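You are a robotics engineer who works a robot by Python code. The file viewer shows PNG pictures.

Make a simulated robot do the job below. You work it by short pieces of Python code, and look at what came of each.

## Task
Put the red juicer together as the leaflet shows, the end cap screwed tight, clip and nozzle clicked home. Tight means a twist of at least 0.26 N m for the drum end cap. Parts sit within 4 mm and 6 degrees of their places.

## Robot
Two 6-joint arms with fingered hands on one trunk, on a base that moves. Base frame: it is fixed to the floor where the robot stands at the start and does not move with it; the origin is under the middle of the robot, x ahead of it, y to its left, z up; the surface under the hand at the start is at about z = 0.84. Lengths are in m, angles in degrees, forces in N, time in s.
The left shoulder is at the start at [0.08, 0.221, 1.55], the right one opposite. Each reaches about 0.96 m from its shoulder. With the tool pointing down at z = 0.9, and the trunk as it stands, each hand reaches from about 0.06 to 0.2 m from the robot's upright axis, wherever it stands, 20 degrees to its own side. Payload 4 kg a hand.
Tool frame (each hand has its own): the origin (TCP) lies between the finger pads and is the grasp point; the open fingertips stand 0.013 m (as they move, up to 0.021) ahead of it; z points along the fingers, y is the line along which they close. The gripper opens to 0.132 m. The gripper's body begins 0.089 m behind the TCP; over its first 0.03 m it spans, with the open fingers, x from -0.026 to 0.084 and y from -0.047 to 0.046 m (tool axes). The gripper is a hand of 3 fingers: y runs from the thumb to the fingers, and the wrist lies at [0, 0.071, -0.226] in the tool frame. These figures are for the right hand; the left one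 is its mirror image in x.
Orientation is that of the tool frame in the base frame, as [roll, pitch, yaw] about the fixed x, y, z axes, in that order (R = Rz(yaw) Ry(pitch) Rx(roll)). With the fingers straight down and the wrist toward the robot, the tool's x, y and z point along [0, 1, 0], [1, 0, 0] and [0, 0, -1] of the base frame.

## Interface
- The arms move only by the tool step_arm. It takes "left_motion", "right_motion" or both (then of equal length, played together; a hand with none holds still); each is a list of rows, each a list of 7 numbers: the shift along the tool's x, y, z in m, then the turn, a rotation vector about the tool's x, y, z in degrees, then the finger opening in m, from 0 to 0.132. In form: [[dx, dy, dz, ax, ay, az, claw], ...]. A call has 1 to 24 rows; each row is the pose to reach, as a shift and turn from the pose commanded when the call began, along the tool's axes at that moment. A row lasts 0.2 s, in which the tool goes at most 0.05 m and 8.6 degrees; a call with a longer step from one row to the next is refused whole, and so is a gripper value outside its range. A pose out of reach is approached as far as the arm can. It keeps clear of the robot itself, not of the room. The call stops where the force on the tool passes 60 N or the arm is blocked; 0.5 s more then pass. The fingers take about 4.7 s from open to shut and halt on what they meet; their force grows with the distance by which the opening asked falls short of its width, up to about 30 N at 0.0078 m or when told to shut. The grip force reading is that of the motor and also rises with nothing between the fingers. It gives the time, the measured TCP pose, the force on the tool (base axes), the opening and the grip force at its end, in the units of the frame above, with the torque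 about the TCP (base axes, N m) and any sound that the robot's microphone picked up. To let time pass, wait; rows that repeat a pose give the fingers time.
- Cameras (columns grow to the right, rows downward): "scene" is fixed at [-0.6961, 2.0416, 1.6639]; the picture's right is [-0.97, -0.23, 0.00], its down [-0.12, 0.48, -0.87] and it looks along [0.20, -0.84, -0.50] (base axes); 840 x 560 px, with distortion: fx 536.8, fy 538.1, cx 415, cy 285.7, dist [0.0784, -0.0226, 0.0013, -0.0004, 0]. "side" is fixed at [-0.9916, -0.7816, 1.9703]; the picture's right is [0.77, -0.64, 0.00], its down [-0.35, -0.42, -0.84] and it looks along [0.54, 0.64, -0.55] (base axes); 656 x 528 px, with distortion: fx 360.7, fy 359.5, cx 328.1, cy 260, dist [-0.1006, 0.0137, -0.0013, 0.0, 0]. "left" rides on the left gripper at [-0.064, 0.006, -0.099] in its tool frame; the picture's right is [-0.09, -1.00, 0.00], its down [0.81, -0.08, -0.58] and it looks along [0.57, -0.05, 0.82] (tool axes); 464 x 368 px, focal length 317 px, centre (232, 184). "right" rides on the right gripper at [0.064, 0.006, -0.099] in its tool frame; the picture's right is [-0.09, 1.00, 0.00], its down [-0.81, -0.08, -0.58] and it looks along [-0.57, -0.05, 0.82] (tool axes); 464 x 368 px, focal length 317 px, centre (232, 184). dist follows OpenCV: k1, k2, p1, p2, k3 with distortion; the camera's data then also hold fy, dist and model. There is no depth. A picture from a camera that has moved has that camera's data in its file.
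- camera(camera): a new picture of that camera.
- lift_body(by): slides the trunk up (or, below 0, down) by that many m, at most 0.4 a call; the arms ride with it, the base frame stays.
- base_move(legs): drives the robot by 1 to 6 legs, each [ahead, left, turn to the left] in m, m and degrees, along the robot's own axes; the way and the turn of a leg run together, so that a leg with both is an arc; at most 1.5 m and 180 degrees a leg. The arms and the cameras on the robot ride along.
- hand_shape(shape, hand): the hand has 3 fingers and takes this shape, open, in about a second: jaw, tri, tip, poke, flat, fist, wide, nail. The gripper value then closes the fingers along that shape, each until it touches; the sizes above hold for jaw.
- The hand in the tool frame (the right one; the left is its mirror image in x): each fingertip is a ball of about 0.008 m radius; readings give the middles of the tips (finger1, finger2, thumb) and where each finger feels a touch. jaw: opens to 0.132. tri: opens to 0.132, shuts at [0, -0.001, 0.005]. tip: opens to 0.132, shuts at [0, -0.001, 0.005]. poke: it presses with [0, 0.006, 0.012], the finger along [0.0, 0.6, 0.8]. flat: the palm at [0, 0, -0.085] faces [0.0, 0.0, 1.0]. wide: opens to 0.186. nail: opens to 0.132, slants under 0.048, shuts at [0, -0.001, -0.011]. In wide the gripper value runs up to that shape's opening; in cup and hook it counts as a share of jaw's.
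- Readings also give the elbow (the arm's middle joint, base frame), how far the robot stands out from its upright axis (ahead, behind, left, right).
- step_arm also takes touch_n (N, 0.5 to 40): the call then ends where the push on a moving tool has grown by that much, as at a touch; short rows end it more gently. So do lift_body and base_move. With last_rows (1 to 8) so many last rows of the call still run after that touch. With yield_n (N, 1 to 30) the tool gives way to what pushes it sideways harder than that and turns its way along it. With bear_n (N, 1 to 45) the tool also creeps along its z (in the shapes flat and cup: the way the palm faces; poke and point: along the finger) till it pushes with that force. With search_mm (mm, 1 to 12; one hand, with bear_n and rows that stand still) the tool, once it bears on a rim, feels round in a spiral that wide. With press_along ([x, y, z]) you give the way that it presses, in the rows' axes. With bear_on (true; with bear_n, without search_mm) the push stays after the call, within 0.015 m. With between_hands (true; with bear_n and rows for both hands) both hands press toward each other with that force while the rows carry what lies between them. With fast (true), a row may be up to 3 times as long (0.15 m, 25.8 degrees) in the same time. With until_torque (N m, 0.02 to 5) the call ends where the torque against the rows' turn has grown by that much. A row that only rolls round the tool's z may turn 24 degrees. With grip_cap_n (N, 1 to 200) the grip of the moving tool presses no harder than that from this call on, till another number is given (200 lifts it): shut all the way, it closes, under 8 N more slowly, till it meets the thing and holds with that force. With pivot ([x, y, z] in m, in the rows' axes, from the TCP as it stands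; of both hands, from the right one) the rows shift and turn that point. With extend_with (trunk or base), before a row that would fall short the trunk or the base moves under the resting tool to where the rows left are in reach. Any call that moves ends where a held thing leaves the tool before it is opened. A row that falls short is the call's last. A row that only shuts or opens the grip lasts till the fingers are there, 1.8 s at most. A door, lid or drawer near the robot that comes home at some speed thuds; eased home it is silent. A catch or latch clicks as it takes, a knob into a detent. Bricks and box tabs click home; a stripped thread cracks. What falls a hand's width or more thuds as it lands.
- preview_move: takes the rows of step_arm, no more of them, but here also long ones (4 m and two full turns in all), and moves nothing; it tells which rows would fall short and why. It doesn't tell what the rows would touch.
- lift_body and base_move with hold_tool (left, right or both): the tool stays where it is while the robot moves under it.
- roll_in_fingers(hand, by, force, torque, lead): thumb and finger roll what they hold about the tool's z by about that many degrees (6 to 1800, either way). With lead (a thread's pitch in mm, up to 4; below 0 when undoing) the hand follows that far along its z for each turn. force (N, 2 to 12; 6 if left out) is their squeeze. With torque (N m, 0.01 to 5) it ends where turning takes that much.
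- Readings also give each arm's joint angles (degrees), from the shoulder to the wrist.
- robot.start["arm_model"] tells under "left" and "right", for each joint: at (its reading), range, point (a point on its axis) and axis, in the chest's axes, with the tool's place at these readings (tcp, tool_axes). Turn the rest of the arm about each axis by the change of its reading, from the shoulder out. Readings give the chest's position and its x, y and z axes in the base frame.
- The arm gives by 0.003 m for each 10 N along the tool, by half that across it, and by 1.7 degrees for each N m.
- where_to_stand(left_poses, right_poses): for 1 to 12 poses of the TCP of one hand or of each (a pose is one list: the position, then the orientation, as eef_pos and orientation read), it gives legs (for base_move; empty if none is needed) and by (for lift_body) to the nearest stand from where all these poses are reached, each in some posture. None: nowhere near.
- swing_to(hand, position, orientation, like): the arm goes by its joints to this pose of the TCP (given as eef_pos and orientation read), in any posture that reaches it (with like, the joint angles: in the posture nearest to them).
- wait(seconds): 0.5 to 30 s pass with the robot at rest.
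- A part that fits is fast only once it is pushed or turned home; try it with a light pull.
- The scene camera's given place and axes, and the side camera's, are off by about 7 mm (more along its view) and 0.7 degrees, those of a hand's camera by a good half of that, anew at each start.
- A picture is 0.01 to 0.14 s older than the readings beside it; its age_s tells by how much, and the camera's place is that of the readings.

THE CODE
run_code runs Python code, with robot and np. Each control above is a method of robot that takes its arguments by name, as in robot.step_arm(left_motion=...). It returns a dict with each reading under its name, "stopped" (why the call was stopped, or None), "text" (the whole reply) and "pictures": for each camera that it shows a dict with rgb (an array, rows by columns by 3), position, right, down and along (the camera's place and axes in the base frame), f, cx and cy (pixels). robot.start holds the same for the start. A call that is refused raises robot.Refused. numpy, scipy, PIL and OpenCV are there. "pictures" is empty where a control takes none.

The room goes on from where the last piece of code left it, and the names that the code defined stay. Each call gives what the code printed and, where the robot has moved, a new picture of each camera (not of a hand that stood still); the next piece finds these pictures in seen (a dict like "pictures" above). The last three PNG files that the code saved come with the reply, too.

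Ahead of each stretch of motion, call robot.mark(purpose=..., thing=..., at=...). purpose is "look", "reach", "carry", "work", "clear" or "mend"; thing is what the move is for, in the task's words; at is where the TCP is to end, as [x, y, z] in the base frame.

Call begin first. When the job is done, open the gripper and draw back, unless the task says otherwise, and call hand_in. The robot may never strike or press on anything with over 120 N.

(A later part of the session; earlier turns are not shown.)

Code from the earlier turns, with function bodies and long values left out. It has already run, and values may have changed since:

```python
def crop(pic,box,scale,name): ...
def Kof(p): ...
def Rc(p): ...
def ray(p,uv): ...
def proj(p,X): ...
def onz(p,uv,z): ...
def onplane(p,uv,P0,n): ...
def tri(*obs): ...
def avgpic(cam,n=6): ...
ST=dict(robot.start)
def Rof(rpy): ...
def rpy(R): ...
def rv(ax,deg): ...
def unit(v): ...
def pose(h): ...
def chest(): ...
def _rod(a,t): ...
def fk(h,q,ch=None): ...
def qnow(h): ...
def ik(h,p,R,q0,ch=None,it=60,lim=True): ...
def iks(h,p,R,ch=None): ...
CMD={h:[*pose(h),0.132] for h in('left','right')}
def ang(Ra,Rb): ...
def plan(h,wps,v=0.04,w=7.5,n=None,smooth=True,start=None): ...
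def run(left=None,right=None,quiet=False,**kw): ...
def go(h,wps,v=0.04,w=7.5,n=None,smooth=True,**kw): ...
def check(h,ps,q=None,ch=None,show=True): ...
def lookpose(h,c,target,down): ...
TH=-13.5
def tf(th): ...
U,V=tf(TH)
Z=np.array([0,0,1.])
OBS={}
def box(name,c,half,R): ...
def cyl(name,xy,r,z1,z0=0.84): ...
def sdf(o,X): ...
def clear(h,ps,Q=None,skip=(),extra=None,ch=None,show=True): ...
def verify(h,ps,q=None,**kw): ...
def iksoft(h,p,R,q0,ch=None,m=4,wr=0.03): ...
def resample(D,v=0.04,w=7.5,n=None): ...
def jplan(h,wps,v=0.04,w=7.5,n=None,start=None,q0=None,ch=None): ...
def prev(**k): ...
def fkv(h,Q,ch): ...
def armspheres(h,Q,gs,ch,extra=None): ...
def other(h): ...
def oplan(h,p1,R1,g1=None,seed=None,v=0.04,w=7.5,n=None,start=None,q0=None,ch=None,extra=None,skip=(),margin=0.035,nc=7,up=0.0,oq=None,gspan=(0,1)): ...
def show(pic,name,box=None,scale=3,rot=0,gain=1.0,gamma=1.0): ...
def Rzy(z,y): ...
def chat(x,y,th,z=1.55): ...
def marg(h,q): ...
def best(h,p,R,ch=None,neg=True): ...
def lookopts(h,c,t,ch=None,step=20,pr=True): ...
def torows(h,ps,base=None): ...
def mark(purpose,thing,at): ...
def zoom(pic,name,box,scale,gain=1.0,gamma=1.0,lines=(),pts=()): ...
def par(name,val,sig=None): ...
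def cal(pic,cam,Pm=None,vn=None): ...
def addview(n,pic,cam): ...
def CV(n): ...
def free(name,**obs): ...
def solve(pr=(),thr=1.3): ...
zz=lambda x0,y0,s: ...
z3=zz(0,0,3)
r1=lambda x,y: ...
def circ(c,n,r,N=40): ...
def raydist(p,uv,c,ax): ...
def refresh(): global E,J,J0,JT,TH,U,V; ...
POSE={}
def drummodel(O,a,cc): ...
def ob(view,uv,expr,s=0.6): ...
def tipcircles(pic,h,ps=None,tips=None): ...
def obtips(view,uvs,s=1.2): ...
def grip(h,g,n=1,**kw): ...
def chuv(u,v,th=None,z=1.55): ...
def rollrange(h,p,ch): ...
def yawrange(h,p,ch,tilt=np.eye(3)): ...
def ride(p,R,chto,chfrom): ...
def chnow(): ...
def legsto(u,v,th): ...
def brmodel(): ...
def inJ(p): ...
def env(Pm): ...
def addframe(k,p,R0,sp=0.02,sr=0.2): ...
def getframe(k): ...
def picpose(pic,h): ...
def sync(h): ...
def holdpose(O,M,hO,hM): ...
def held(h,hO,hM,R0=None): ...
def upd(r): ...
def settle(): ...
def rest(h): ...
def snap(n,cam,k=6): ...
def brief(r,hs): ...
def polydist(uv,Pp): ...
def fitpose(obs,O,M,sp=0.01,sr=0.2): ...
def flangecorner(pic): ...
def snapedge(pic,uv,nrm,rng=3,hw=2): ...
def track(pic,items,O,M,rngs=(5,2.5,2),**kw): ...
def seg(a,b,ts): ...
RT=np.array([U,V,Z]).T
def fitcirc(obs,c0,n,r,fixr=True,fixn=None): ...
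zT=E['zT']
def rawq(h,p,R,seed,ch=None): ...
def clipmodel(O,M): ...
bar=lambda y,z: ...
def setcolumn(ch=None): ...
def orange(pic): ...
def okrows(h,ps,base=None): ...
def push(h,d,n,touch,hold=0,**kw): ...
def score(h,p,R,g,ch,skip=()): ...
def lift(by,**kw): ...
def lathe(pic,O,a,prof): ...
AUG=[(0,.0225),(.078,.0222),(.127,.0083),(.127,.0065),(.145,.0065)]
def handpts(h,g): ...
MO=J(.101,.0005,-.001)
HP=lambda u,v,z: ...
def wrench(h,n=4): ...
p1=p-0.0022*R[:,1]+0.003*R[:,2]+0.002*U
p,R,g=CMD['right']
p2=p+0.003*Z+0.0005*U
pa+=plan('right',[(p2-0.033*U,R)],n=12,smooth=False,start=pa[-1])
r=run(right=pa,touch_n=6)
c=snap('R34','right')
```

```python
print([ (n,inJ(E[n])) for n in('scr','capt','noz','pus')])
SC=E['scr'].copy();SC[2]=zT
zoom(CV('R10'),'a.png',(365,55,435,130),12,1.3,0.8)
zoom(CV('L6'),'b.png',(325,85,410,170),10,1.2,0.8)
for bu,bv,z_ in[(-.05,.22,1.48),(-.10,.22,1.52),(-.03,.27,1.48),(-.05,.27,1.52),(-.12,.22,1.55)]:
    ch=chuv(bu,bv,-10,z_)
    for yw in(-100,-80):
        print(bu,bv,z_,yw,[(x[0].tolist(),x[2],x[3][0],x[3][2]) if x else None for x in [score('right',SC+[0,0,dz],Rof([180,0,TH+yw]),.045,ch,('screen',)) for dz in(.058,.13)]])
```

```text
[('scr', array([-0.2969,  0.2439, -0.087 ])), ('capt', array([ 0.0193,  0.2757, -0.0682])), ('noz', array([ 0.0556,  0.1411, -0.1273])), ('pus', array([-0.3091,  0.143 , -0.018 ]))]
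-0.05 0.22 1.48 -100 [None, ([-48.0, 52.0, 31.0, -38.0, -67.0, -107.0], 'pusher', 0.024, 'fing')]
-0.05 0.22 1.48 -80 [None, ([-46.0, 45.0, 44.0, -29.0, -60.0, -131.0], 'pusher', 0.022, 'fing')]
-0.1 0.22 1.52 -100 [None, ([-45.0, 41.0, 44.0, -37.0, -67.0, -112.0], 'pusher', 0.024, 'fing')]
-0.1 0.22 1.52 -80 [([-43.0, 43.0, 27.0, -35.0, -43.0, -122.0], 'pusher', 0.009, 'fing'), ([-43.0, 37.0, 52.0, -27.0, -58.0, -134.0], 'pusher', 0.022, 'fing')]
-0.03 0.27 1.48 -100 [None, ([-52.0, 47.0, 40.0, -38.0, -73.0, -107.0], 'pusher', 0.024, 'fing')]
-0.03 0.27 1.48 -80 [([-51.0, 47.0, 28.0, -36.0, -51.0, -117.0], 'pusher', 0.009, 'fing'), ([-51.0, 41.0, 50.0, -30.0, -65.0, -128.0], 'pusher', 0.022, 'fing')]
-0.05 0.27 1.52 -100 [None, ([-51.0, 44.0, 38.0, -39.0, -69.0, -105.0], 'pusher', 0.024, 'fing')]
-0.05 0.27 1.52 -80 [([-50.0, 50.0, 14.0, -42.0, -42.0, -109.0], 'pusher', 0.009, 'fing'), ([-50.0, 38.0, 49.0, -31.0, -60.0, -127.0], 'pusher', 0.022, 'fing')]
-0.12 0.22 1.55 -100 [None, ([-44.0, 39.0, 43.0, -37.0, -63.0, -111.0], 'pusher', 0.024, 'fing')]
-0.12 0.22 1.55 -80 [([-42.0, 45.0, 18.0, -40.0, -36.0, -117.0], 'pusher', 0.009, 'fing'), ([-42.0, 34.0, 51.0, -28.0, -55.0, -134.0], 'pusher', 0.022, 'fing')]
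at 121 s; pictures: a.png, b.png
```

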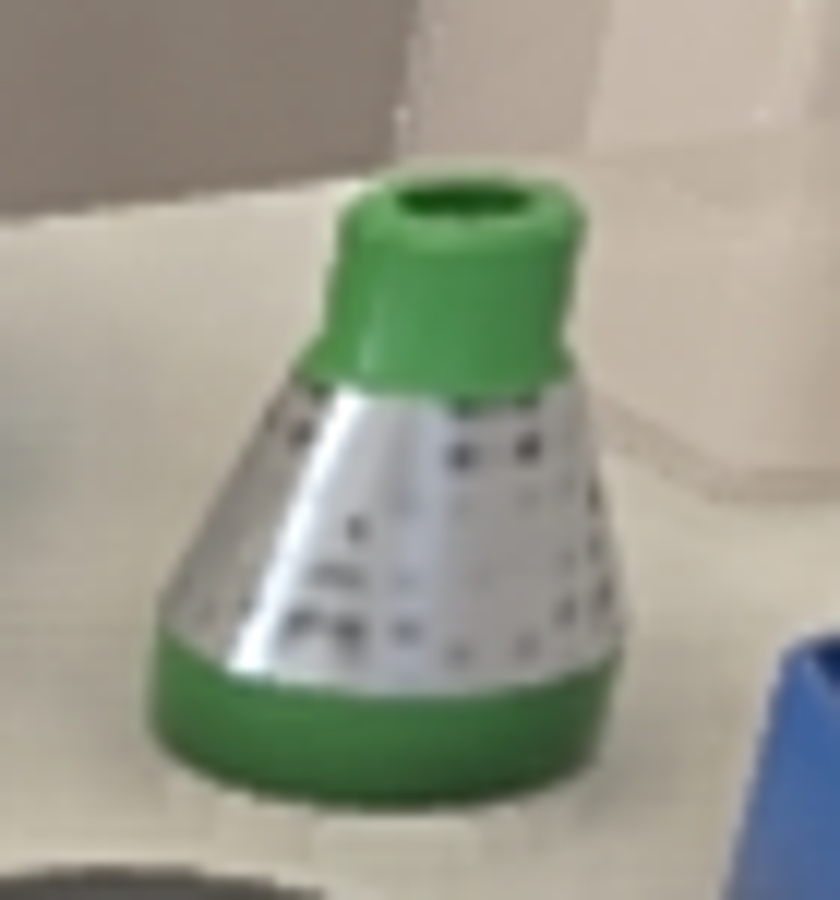

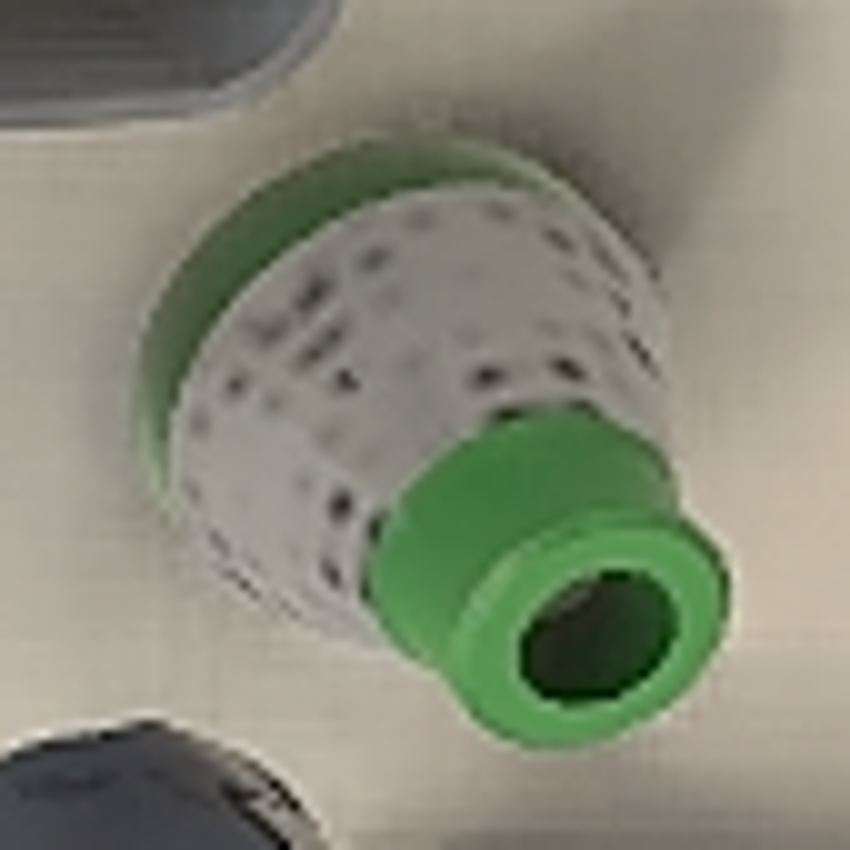

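```python
za,zb_=zz(365,55,12),zz(325,85,10);cA,cB=CV('R10'),CV('L6')
t_=tri((cA,za(465,199)),(cB,zb_(598,636)),(CV('L2'),z3(949,421)),(CV('R2'),z3(542,228)),(CV('L7'),(419,188)),(CV('L8'),(444,218.5)));print(inJ(t_[0]),t_[0][2]-zT,t_[1])
SC=t_[0].copy();SC[2]=zT
print([raydist(cA,za(*uv),SC,Z) for uv in[(337,225),(587,220),(323,330),(567,340),(158,610),(625,630),(146,715),(603,745)]])
print(fitcirc([(cB,zb_(*uv)) for uv in[(520,660),(560,590),(620,571),(678,615),(640,680),(580,703)]],t_[0],Z,.007,False,True)[1:],fitcirc([(cB,zb_(*uv)) for uv in[(140,400),(175,290),(280,180),(400,140),(510,165)]],SC,Z,.028,False,True))
PU=E['pus'].copy();PU[2]=zT;z45=zz(110,0,4.5)
print('pusher',[raydist(CV('R7'),z45(*uv),PU,Z) for uv in[(941,268),(1045,262),(950,330),(1025,330),(909,388),(1058,378),(922,480),(1023,480)]])
OBS.pop('pusher');cyl('pusher',PU,.0175,.977);cyl('pusher2',PU,.025,.942,.93);cyl('screen',SC,.028,.86);cyl('screen2',SC,.015,.907)
cyl('auger',J(.125,0,0),.024,J0[2]+.014,J0[2]-.014)
jc=[onz(CV('L8'),uv,zT+.08) for uv in[(208,172),(424,157)]];print([inJ(x) for x in jc])
for bu,bv,z_ in[(-.08,.25,1.445),(-.08,.25,1.48),(-.10,.25,1.5)]:
    ch=chuv(bu,bv,-10,z_)
    for yw in(-75,-60):
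        print(bu,bv,z_,yw,[(x[0].tolist(),x[2],x[3][0],x[3][2]) if x else None for x in [score('right',SC+[0,0,dz],Rof([180,0,TH+yw]),.042,ch,('screen','screen2')) for dz in(.06,.12)]])
```

```text
[-0.2963  0.2441 -0.0877] 0.06400145073950259 [0.0015 0.002  0.0004 0.001  0.0011 0.0005]
[(-0.0139, 0.0593), (0.0128, 0.0603), (-0.0136, 0.0464), (0.0133, 0.046), (-0.0275, 0.0095), (0.0262, 0.0103), (-0.0271, -0.0051), (0.0266, -0.005)]
(np.float64(0.007506344440462053), np.float64(0.1)) (array([0.8471, 0.1323, 0.8422]), np.float64(0.02528843204883018), np.float64(0.3))
pusher [(-0.0175, 0.1281), (0.015, 0.1296), (-0.0131, 0.1071), (0.0112, 0.107), (-0.0255, 0.0868), (0.0235, 0.0907), (-0.019, 0.0513), (0.0161, 0.0522)]
[array([-0.3609,  0.0823, -0.0717]), array([-0.3599,  0.2062, -0.0717])]
-0.08 0.25 1.445 -75 [([-46.0, 35.0, 56.0, -25.0, -59.0, -138.0], 'chute', 0.006, 'elbow'), ([-46.0, 35.0, 66.0, -23.0, -69.0, -142.0], 'chute', 0.006, 'elbow')]
-0.08 0.25 1.445 -60 [([-45.0, 33.0, 59.0, -15.0, -55.0, -157.0], 'chute', -0.004, 'elbow'), ([-45.0, 33.0, 69.0, -13.0, -64.0, -159.0], 'chute', -0.004, 'elbow')]
-0.08 0.25 1.48 -75 [([-46.0, 36.0, 48.0, -28.0, -53.0, -134.0], 'pusher2', 0.012, 'fing'), ([-46.0, 34.0, 61.0, -24.0, -63.0, -140.0], 'pusher', 0.027, 'fing')]
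-0.08 0.25 1.48 -60 [([-45.0, 34.0, 52.0, -16.0, -49.0, -155.0], 'pusher2', 0.021, 'fing'), ([-45.0, 33.0, 64.0, -14.0, -59.0, -158.0], 'chute', 0.023, 'elbow')]
-0.1 0.25 1.5 -75 [([-45.0, 33.0, 50.0, -27.0, -51.0, -135.0], 'pusher2', 0.012, 'fing'), ([-45.0, 31.0, 63.0, -24.0, -62.0, -140.0], 'pusher', 0.027, 'fing')]
-0.1 0.25 1.5 -60 [([-43.0, 31.0, 53.0, -15.0, -47.0, -156.0], 'pusher2', 0.021, 'fing'), ([-43.0, 30.0, 65.0, -13.0, -57.0, -159.0], 'chute', 0.032, 'elbow')]
at 121 s; pictures: none, as the robot has not moved
```

```python
def drivecheck(chA,chB,poses):
    for h,(p,R,g,q) in poses.items():
        res={}
        for t in np.linspace(0,1,15):
            th=np.degrees((1-t)*np.arctan2(chA[1][1,0],chA[1][0,0])+t*np.arctan2(chB[1][1,0],chB[1][0,0]));ch=((1-t)*chA[0]+t*chB[0],rv(Z,th))
            for k,x in clear(h,[(*ride(p,R,ch,chA),g)],[q],ch=ch,show=False,skip=('column',),extra=EXTRA.get(h)).items():
                if k not in res or x[0]<res[k][0]: res[k]=(x[0],round(t,2),x[2])
        print(h,'drive',{k:v for k,v in res.items() if v[0]<0.05})
def drive(B,**kw):
    chA=chnow();r=upd(robot.base_move(legs=legsto(*B),**kw));brief(r,['left','right']);print(r['robot x, y, heading'],r['chest position'])
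    sync('left');sync('right');setcolumn();return r
EXTRA={}
box('jug',J(-.417,.144,-.112),[.058,.062,.04],RT);box('jughandle',J(-.417,.068,-.115),[.008,.016,.028],RT)
B2=(-.10,.25,-10);chA=chat(*ST['robot x, y, heading'],1.50);ch2=chuv(*B2,1.50)
Rs=Rof([180,0,TH-65]);p,R,g=CMD['right'];st=(p+0.008*U+0.054*Z,R,.042)
pb=oplan('right',J(.02,.15,.035),Rs,start=st,ch=chA,margin=.03,v=.03,w=6)
drivecheck(chA,ch2,{'right':(*pb[-1],oplan.q),'left':(CMD['left'][0]+.054*Z,CMD['left'][1],.07,qnow('left'))})
```

```text
rows 9 maxerr 0.0000 at 6 qmin [ -47.    6.   90.  -17. -106. -154.] qmax [ -44.   21.  118.  -14.  -75. -135.] end [ -47.   21.   90.  -17.  -75. -154.] maxstep 5.0
clear {'motor': (0.042, 8, 'fing'), 'bracket': (0.047, 7, 'fing'), 'drum': (0.03, 0, 'fing'), 'chute': (0.03, 3, 'fing'), 'auger': (0.032, 0, 'fing')}
right drive {'motor': (0.035, np.float64(0.07), 'fing'), 'bracket': (0.049, np.float64(0.07), 'fing'), 'chute': (0.013, np.float64(0.57), 'fore'), 'pusher': (0.045, np.float64(1.0), 'fing')}
left drive {}
at 121 s; pictures: none, as the robot has not moved
```

```python
p,R,g=CMD['right'];mark('clear','auger',p+0.008*U+0.07*Z)
r=run(right=[(p+0.0005*U,R,0.036),(p+0.008*U,R,0.042)],grip_cap_n=200)
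c=snap('R35','right');zoom(c,'a.png',(120,60,360,368),3.5,1.4,0.8,lathe(c,J(.001,-.001,0),U,AUG)+[circ(MO,U,.032)])
r=lift(0.07)
chA=chnow();ch2=chuv(*B2,chA[0][2])
pb=oplan('right',J(.02,.15,.05),Rs,margin=.03,v=.03,w=6)
drivecheck(chA,ch2,{'right':(*pb[-1],oplan.q),'left':(*CMD['left'],qnow('left'))})
mark('reach','screen',SC+[0,0,.06])
r=run(right=pb)
```

```text
right pJ [0.1331 0.0039 0.0068] F [ 0.6 -0.3 -0.6] M [-0.01 -0.01  0.01] w 0.0412 gf 0.0 q [ -46.    5.  120.  -14. -106. -133.]
  t 122.8 stopped None {}
left pJ [-0.3919  0.0982  0.0501] F [-0.   0.2  0.3] M [0.01 0.01 0.01] w 0.0694 gf 0.1 q [ 50.  21.  91.  36. -92. 122.]
right pJ [0.1348 0.0047 0.0762] F [0.5 0.3 0.5] M [ 0.04 -0.02 -0.01] w 0.0413 gf 0.1 q [ -46.    5.  119.  -14. -106. -133.]
  t 124.1 stopped None {}
[0.1677, -0.2374, 1.5175]
rows 8 maxerr 0.0000 at 5 qmin [ -47.    6.   89.  -17. -104. -155.] qmax [ -44.   22.  117.  -13.  -75. -135.] end [ -47.   22.   89.  -17.  -75. -155.] maxstep 5.0
clear {'motor': (0.045, 7, 'fing'), 'drum': (0.032, 2, 'fing'), 'chute': (0.03, 3, 'fing'), 'auger': (0.044, 0, 'fing')}
right drive {'motor': (0.039, np.float64(0.07), 'fing'), 'chute': (0.03, np.float64(0.57), 'fore')}
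left drive {}
right pJ [0.0179 0.1515 0.0481] F [ 0.3  0.4 -0.5] M [0.   0.   0.01] w 0.0412 gf 0.1 q [ -47.   21.   90.  -18.  -75. -154.]
  t 126.2 stopped None {}
at 126 s; pictures: scene, right, left, side, a.png
```

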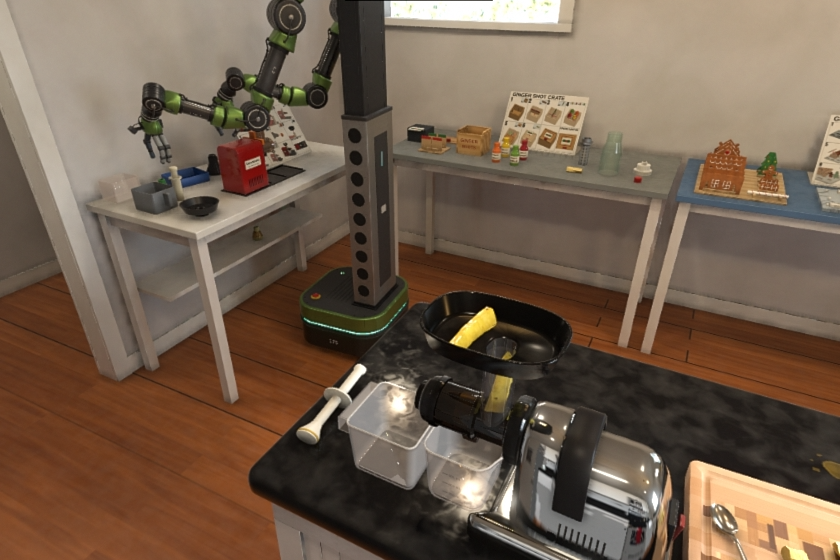

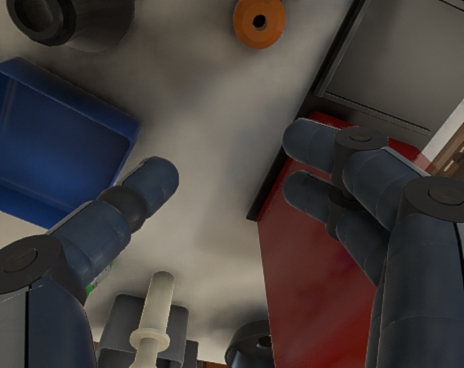

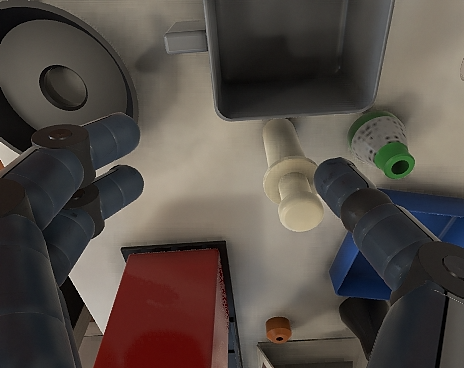

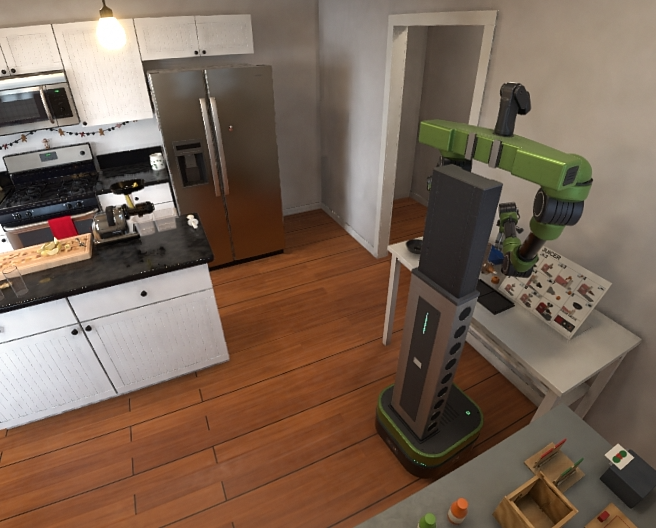

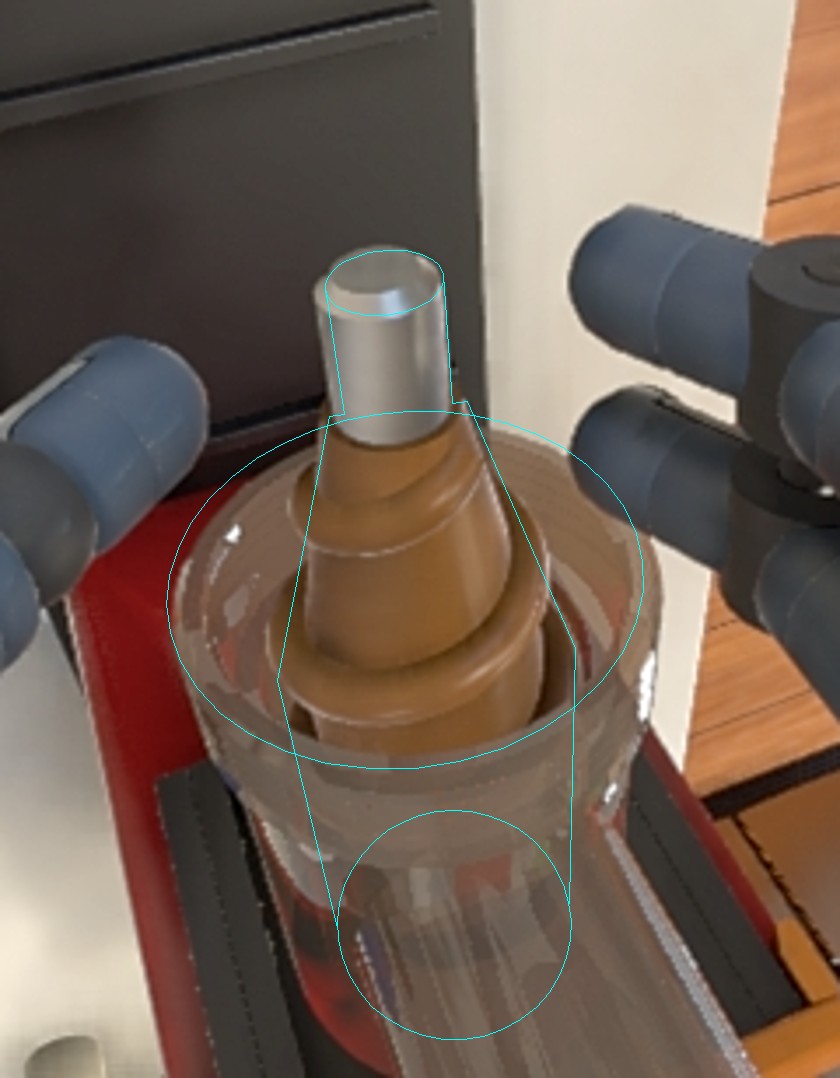

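```python
snap('R36','right')
r=drive(B2)
pb=oplan('right',SC+[0,0,.105],Rs,0.044,margin=.025,v=.025,w=6)
if not r['stopped']: r=run(right=pb)
c=snap('R37','right');cl=snap('L9','left')
SCR=[(0,.0262),(.011,.0268),(.046,.0145),(.047,.0133),(.064,.0133)]
zoom(c,'a.png',(100,40,360,250),5,1.3,0.8,lathe(c,SC,Z,SCR))
```

```text
left pJ [-0.6847  0.1291  0.0541] F [ 0.3  0.9 -0.1] M [-0.03 -0.02 -0.02] w 0.0694 gf 0.1 q [ 50.  21.  92.  36. -92. 122.]
right pJ [-0.2746  0.18    0.0497] F [0.5 0.4 0.5] M [-0.03 -0.02  0.04] w 0.0412 gf 0.0 q [ -47.   21.   90.  -18.  -75. -154.]
  t 128.6 stopped None {}
[0.266, 0.045, -10.1] [0.2693, 0.0402, 1.5162]
rows 7 maxerr 0.0000 at 5 qmin [ -47.   22.   59.  -18.  -73. -154.] qmax [ -43.   31.   87.  -17.  -53. -151.] end [ -43.   31.   59.  -18.  -53. -151.] maxstep 6.0
clear {'bin': (0.047, 6, 'fing'), 'chute': (0.037, 0, 'elbow'), 'pusher': (0.025, 3, 'fing'), 'pusher2': (0.03, 6, 'fing'), 'screen2': (0.031, 6, 'fing')}
right pJ [-0.3005  0.2453 -0.0479] F [-0.3  0.5  0.3] M [-0.01  0.01  0.04] w 0.0427 gf 0.1 q [ -43.   30.   60.  -18.  -54. -151.]
  t 130.6 stopped None {}
at 131 s; pictures: scene, right, left, side, a.png
```

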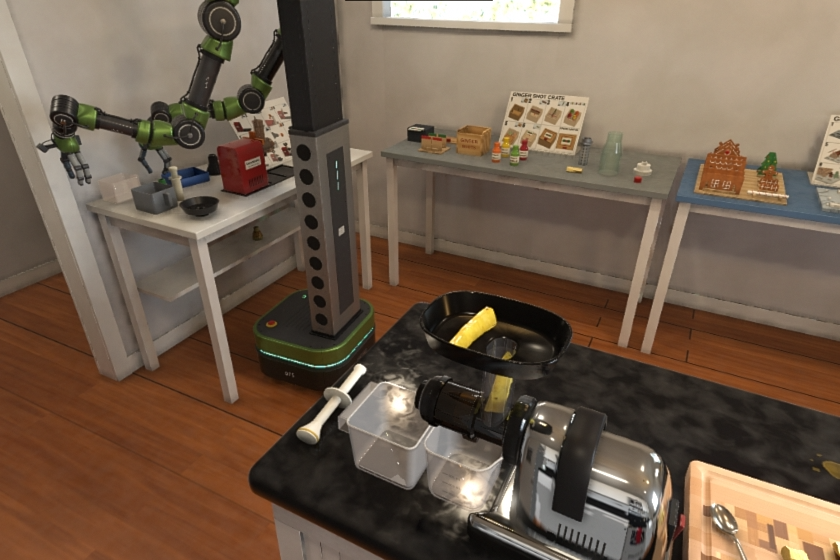

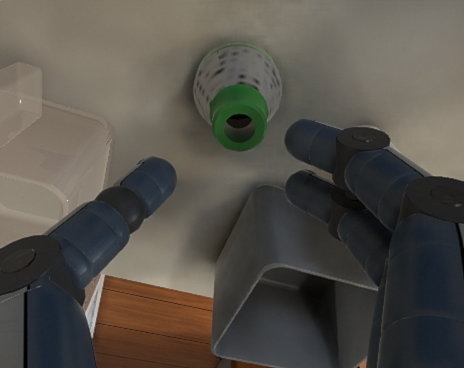

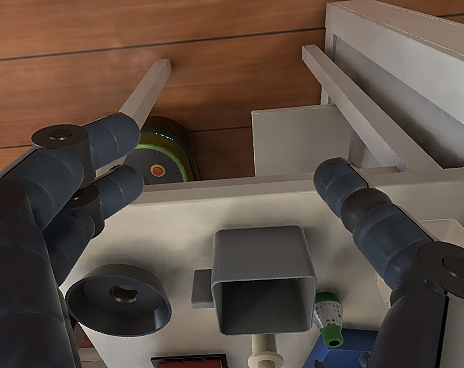

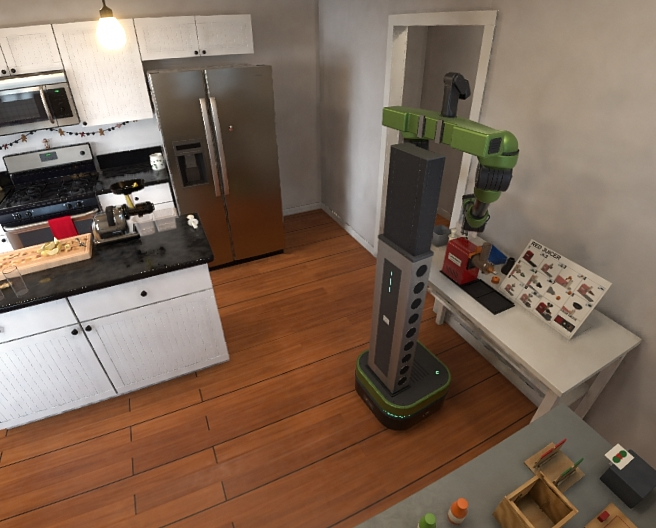

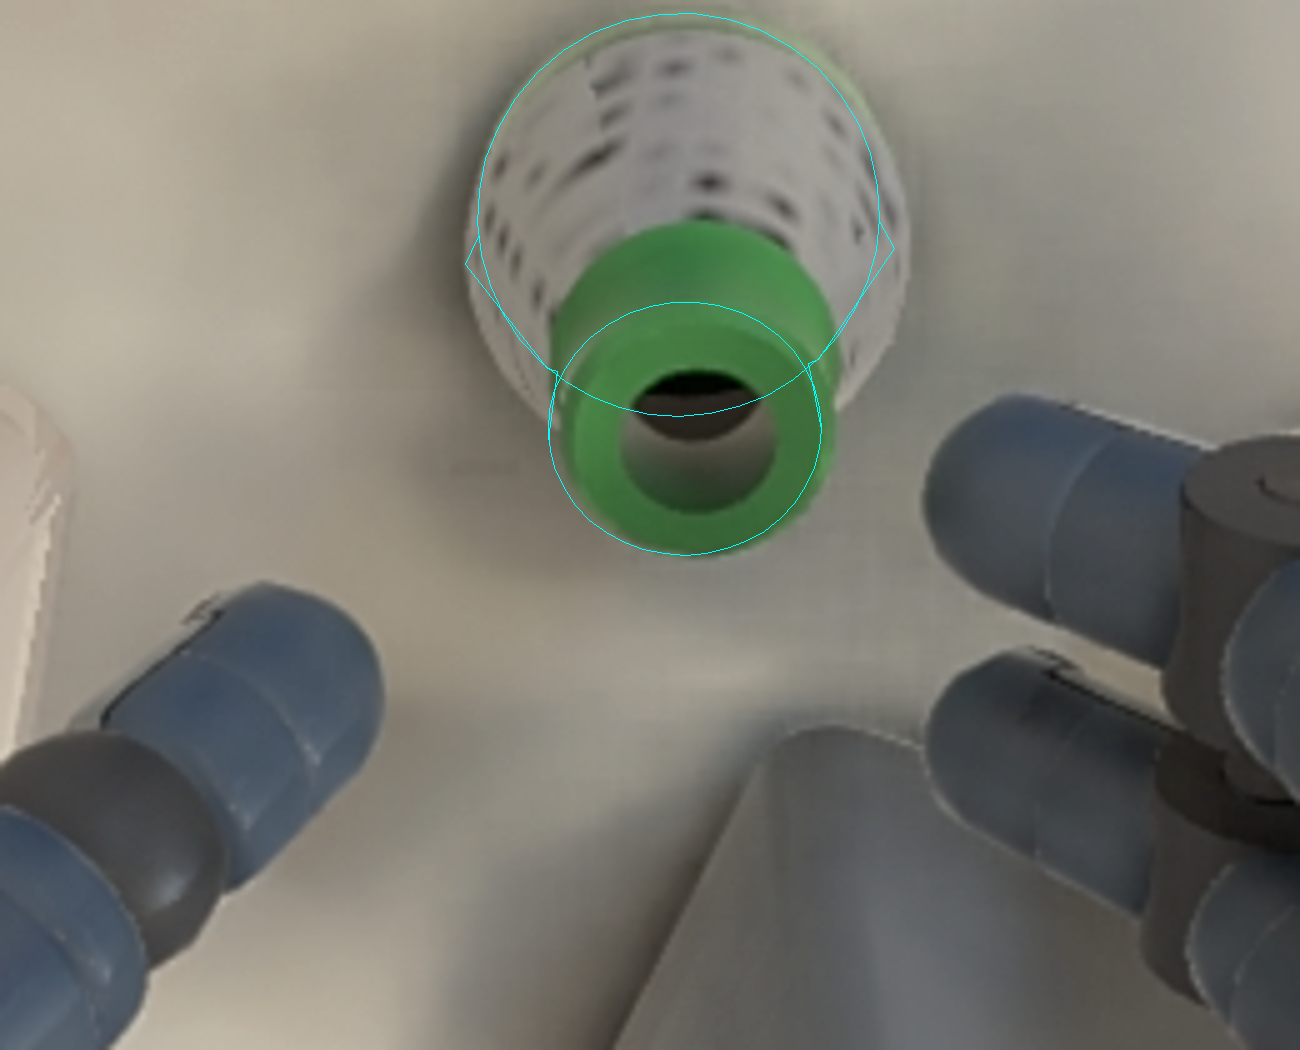

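```python
z5=zz(100,40,5);t_=onz(c,z5(697,442),zT+.064);b_=fitcirc([(c,z5(*uv)) for uv in[(464,250),(490,360),(530,408),(908,240),(890,335),(850,398),(690,30),(560,75),(830,85)]],SC+[0,0,.011],Z,.0268,False,True)
print(inJ(t_),inJ(b_[0]),b_[1:],fitcirc([(c,z5(*uv)) for uv in[(620,442),(775,442),(697,370),(697,515)]],t_,Z,.0075,False,True)[1])
SC=(t_+b_[0])/2;SC[2]=zT
sync('right');pg=SC+[0,0,.060]-0.002*Rs[:,1]
pa=plan('right',[(pg,Rs,0.040)],v=0.015);verify('right',pa)
r=run(right=pa);p,R=rest('right');print(RT.T@(p-pg))
c=snap('R38','right');zoom(c,'a.png',(100,60,360,270),5,1.3,0.8,lathe(c,SC,Z,SCR))
```

```text
[-0.2966  0.2427 -0.0877] [-0.2975  0.2428 -0.1407] (np.float64(0.02776154274562169), np.float64(0.5)) 0.007624873176658285
rows 5 maxerr 0.0000 at 2 qmin [ -43.   31.   48.  -20.  -52. -151.] qmax [ -43.   32.   57.  -18.  -45. -148.] end [ -43.   32.   48.  -20.  -45. -148.] maxstep 3.0
clear {'table': (0.049, 4, 'fing'), 'bin': (0.03, 4, 'fing'), 'screen': (0.029, 4, 'fing'), 'pusher': (0.024, 4, 'fing'), 'pusher2': (0.017, 4, 'fing'), 'screen2': (0.006, 3, 'fing')}
right pJ [-0.2997  0.2437 -0.0922] F [ 0.1 -0.2 -0.3] M [0.01 0.01 0.  ] w 0.0411 gf 0.2 q [ -44.   32.   50.  -21.  -46. -147.]
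  t 132.0 stopped None {}
[-0.001  -0.0008 -0.    ]
at 132 s; pictures: scene, right, side, a.png
```

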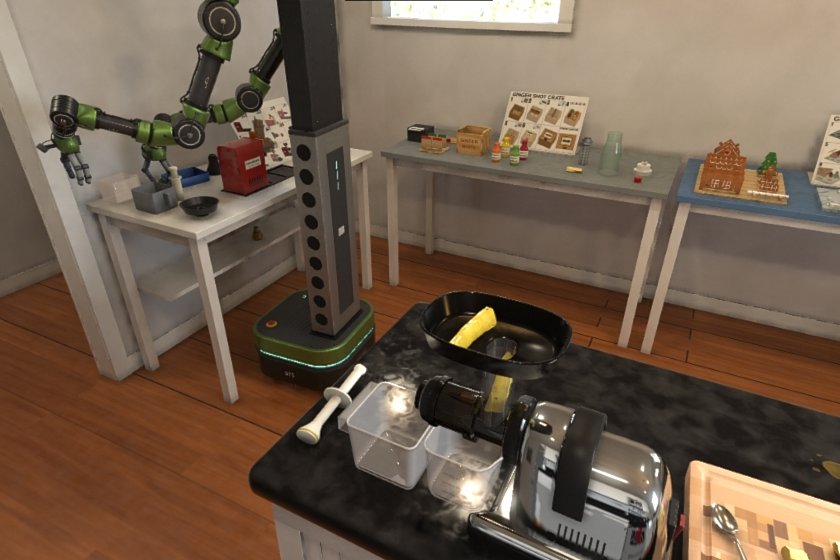

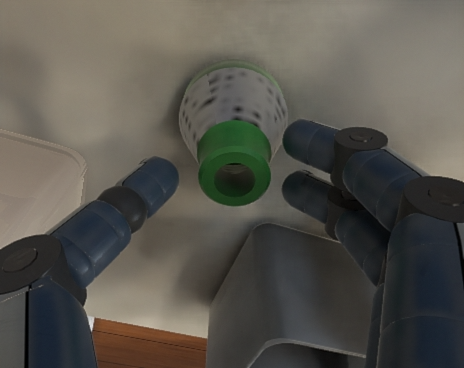

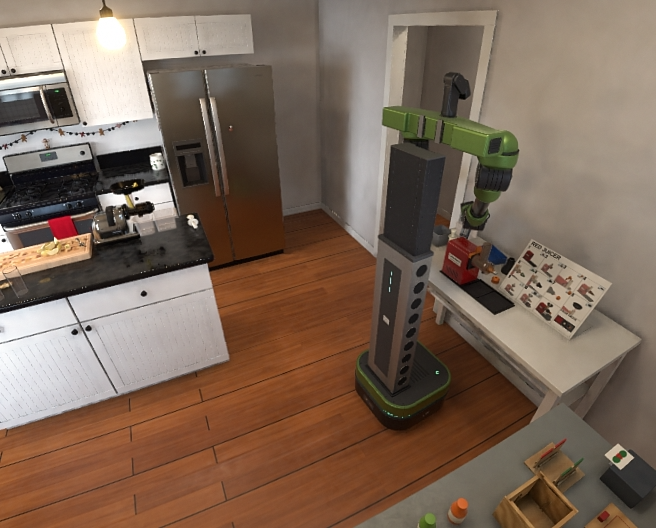

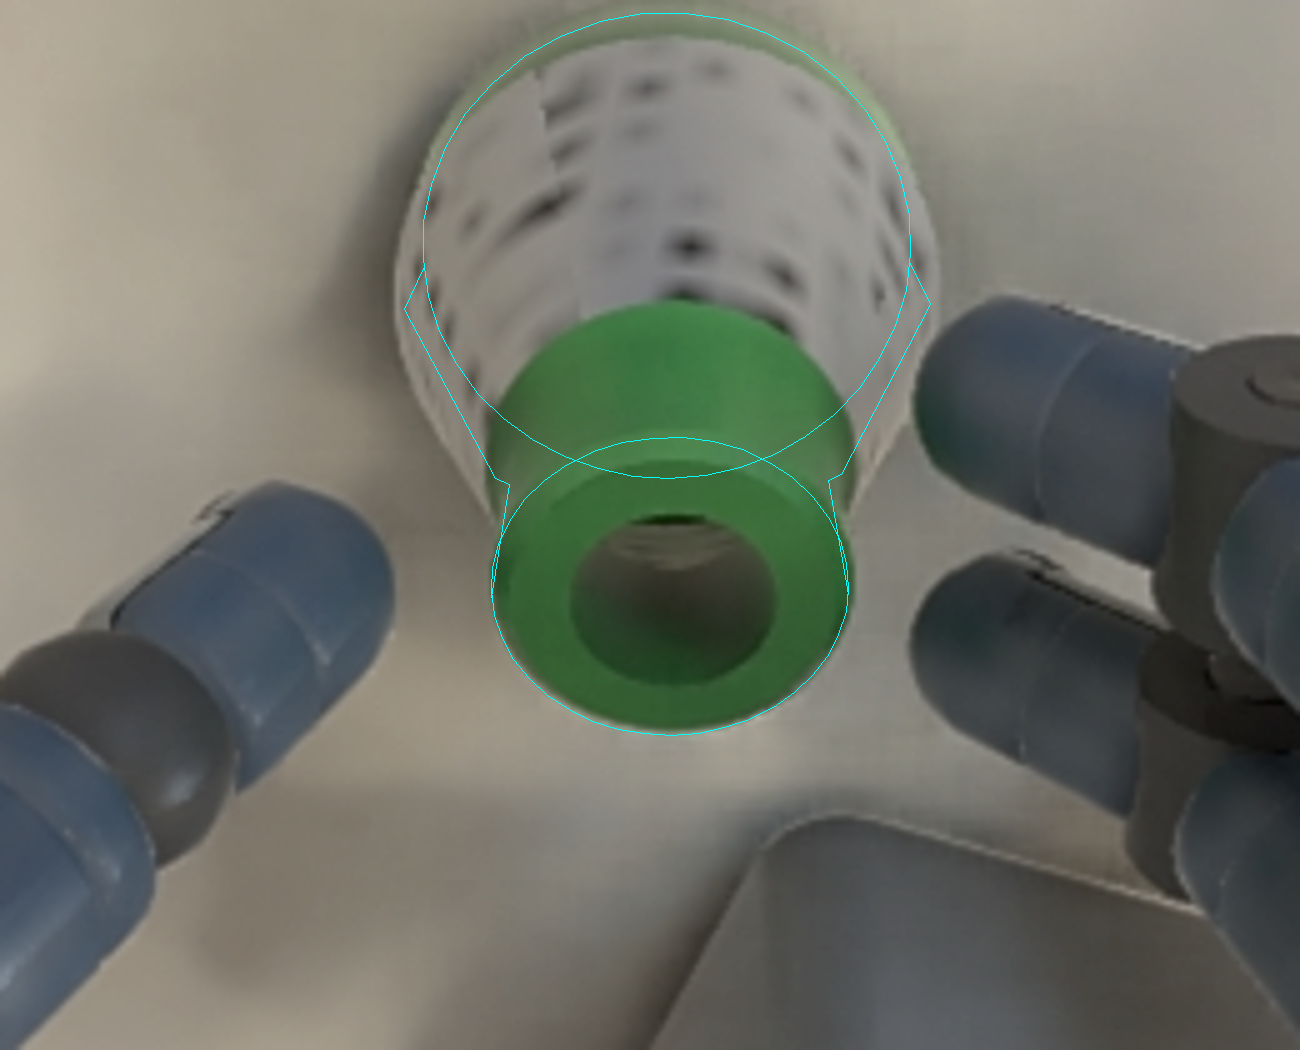

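```python
r=grip('right',0.012,2,grip_cap_n=14)
c=snap('R39','right');zoom(c,'a.png',(100,50,360,260),4,1.3,0.8,lathe(c,SC,Z,SCR))
OBS.pop('screen');OBS.pop('screen2')
Rh=Rzy(-U,V)
for B,z_ in[((.19,.25,-10),1.517),((.22,.27,-5),1.517),((.22,.27,-5),1.47)]:
    ch=chuv(*B,z_);print(B,z_,'cap',[(yw,x[0].tolist(),x[2],x[3][0]) for yw in(-105,-90,-75) for x in [score('right',E['capt']-[0,0,.03],Rof([180,0,TH+yw]),.06,ch,('cap',))] if x])
    for a_ in range(-180,180,30):
        print('  ',a_,[(x[0].astype(int).tolist(),x[2],x[3][0],x[3][2]) if x else None for x in [score('right',J(u_,0,0),Rh@rv(Z,a_),.04,ch,('auger','drum')) for u_ in(.145,.235)]])
```

```text
right pJ [-0.2996  0.2438 -0.0923] F [0.2 0.1 0.1] M [-0.01  0.04  0.  ] w 0.02 gf 10.3 q [ -44.   32.   50.  -21.  -46. -147.]
  t 133.4 stopped None {'right_touch': [[0.0101, 0.0127, 0.0048], [-0.0056, 0.011, 0.006], [0.0022, -0.0104, 0.0032]]}
[[0.0126, 0.0183, 0.0048], [-0.0123, 0.0151, 0.0039], [0.0002, -0.0168, 0.0038]]
(0.19, 0.25, -10) 1.517 cap [(-105, [-43.0, 48.0, 18.0, -44.0, -54.0, -94.0], 'leaflet', 0.034), (-90, [-42.0, 40.0, 34.0, -37.0, -50.0, -115.0], 'leaflet', 0.041), (-75, [-41.0, 36.0, 41.0, -27.0, -44.0, -136.0], 'leaflet', 0.027)]
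   -180 [([-26, -29, 94, 139, -31, 127], 'chute', 0.066, 'fing'), ([12, -31, 95, 105, -61, 150], 'leaflet', 0.103, 'fing')]
   -150 [([-24, -30, 102, 86, -24, -160], 'chute', 0.064, 'fing'), ([11, -33, 103, 80, -57, -168], 'leaflet', 0.096, 'fing')]
   -120 [([-20, -29, 105, 54, -44, -109], 'chute', 0.062, 'fing'), ([10, -31, 106, 59, -68, -130], 'leaflet', 0.104, 'fing')]
   -90 [([-16, -24, 104, 51, -68, -84], 'chute', 0.063, 'fing'), ([9, -26, 106, 50, -87, -101], 'leaflet', 0.123, 'body')]
   -60 [([-13, -19, 99, 56, -89, -64], 'chute', 0.062, 'fing'), ([8, -21, 100, 50, -106, -77], 'leaflet', 0.104, 'wrist')]
   -30 [([-12, -14, 91, 66, -104, -43], 'chute', 0.064, 'fing'), None]
   0 [([-11, -11, 81, 81, -113, -21], 'leaflet', 0.042, 'wrist'), None]
   30 [None, None]
   60 [([-13, -10, 69, 118, -111, 29], 'leaflet', 0.04, 'wrist'), None]
   90 [([-16, -14, 70, 134, -98, 52], 'chute', 0.063, 'fing'), ([9, -16, 71, 123, -114, 65], 'leaflet', 0.072, 'wrist')]
   120 [([-20, -19, 76, 145, -78, 73], 'chute', 0.064, 'fing'), ([10, -21, 77, 127, -96, 90], 'leaflet', 0.077, 'body')]
   150 [([-24, -25, 85, 150, -54, 94], 'chute', 0.066, 'fing'), ([11, -27, 86, 122, -77, 117], 'leaflet', 0.089, 'body')]
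(0.22, 0.27, -5) 1.517 cap [(-105, [-42.0, 42.0, 29.0, -42.0, -61.0, -96.0], 'leaflet', 0.034), (-90, [-42.0, 36.0, 40.0, -37.0, -55.0, -113.0], 'leaflet', 0.044), (-75, [-40.0, 33.0, 46.0, -29.0, -48.0, -132.0], 'leaflet', 0.024)]
   -180 [None, ([6, -36, 97, 114, -53, 143], 'leaflet', 0.103, 'fing')]
   -150 [([-35, -33, 103, 96, -9, -165], 'chute', 0.064, 'fing'), ([7, -38, 105, 85, -48, -171], 'leaflet', 0.096, 'fing')]
   -120 [([-28, -32, 107, 49, -33, -99], 'chute', 0.062, 'fing'), ([7, -36, 109, 60, -60, -128], 'leaflet', 0.104, 'fing')]
   -90 [([-22, -28, 107, 50, -59, -78], 'chute', 0.063, 'fing'), ([8, -32, 109, 51, -80, -99], 'leaflet', 0.123, 'body')]
   -60 [([-17, -23, 102, 57, -81, -60], 'chute', 0.062, 'fing'), ([8, -26, 104, 52, -100, -75], 'leaflet', 0.101, 'wrist')]
   -30 [([-14, -18, 94, 69, -97, -41], 'leaflet', 0.064, 'wrist'), None]
   0 [([-13, -15, 85, 84, -107, -21], 'leaflet', 0.041, 'wrist'), None]
   30 [([-14, -13, 77, 102, -109, 2], 'leaflet', 0.03, 'wrist'), None]
   60 [([-17, -14, 72, 121, -105, 24], 'leaflet', 0.042, 'wrist'), None]
   90 [([-22, -17, 73, 139, -92, 45], 'chute', 0.063, 'fing'), ([8, -21, 75, 125, -111, 60], 'leaflet', 0.071, 'wrist')]
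   120 [([-28, -22, 78, 155, -73, 62], 'chute', 0.064, 'fing'), ([7, -26, 80, 131, -92, 84], 'leaflet', 0.077, 'body')]
   150 [None, ([7, -32, 88, 129, -71, 110], 'leaflet', 0.089, 'body')]
(0.22, 0.27, -5) 1.47 cap [(-105, [-42.0, 37.0, 47.0, -39.0, -71.0, -104.0], 'leaflet', 0.034), (-90, [-41.0, 33.0, 54.0, -34.0, -63.0, -120.0], 'leaflet', 0.036), (-75, [-40.0, 30.0, 58.0, -26.0, -57.0, -138.0], 'leaflet', 0.021)]
   -180 [None, ([6, -40, 108, 109, -51, 151], 'leaflet', 0.103, 'fing')]
   -150 [([-35, -36, 113, 58, -11, -127], 'chute', 0.064, 'fing'), ([7, -41, 115, 79, -49, -162], 'leaflet', 0.096, 'fing')]
   -120 [([-28, -34, 116, 42, -38, -90], 'chute', 0.062, 'fing'), ([7, -39, 118, 57, -64, -122], 'leaflet', 0.104, 'fing')]
   -90 [([-22, -30, 116, 47, -64, -72], 'chute', 0.063, 'fing'), ([8, -34, 118, 50, -85, -93], 'leaflet', 0.123, 'body')]
   -60 [([-17, -25, 111, 56, -85, -54], 'chute', 0.062, 'fing'), ([8, -28, 113, 53, -105, -69], 'leaflet', 0.101, 'wrist')]
   -30 [([-14, -20, 104, 70, -100, -34], 'chute', 0.064, 'fing'), None]
   0 [([-13, -18, 96, 86, -107, -12], 'leaflet', 0.042, 'wrist'), None]
   30 [([-14, -17, 89, 105, -107, 10], 'leaflet', 0.032, 'wrist'), None]
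   60 [([-17, -18, 85, 123, -100, 32], 'leaflet', 0.04, 'wrist'), None]
   90 [([-22, -22, 86, 139, -86, 51], 'chute', 0.063, 'fing'), ([8, -25, 88, 127, -106, 67], 'leaflet', 0.066, 'wrist')]
   120 [([-28, -27, 90, 153, -66, 66], 'chute', 0.064, 'fing'), ([7, -31, 92, 131, -87, 90], 'leaflet', 0.077, 'body')]
   150 [None, ([7, -36, 100, 127, -67, 115], 'leaflet', 0.089, 'body')]
at 133 s; pictures: scene, right, side, a.png
```

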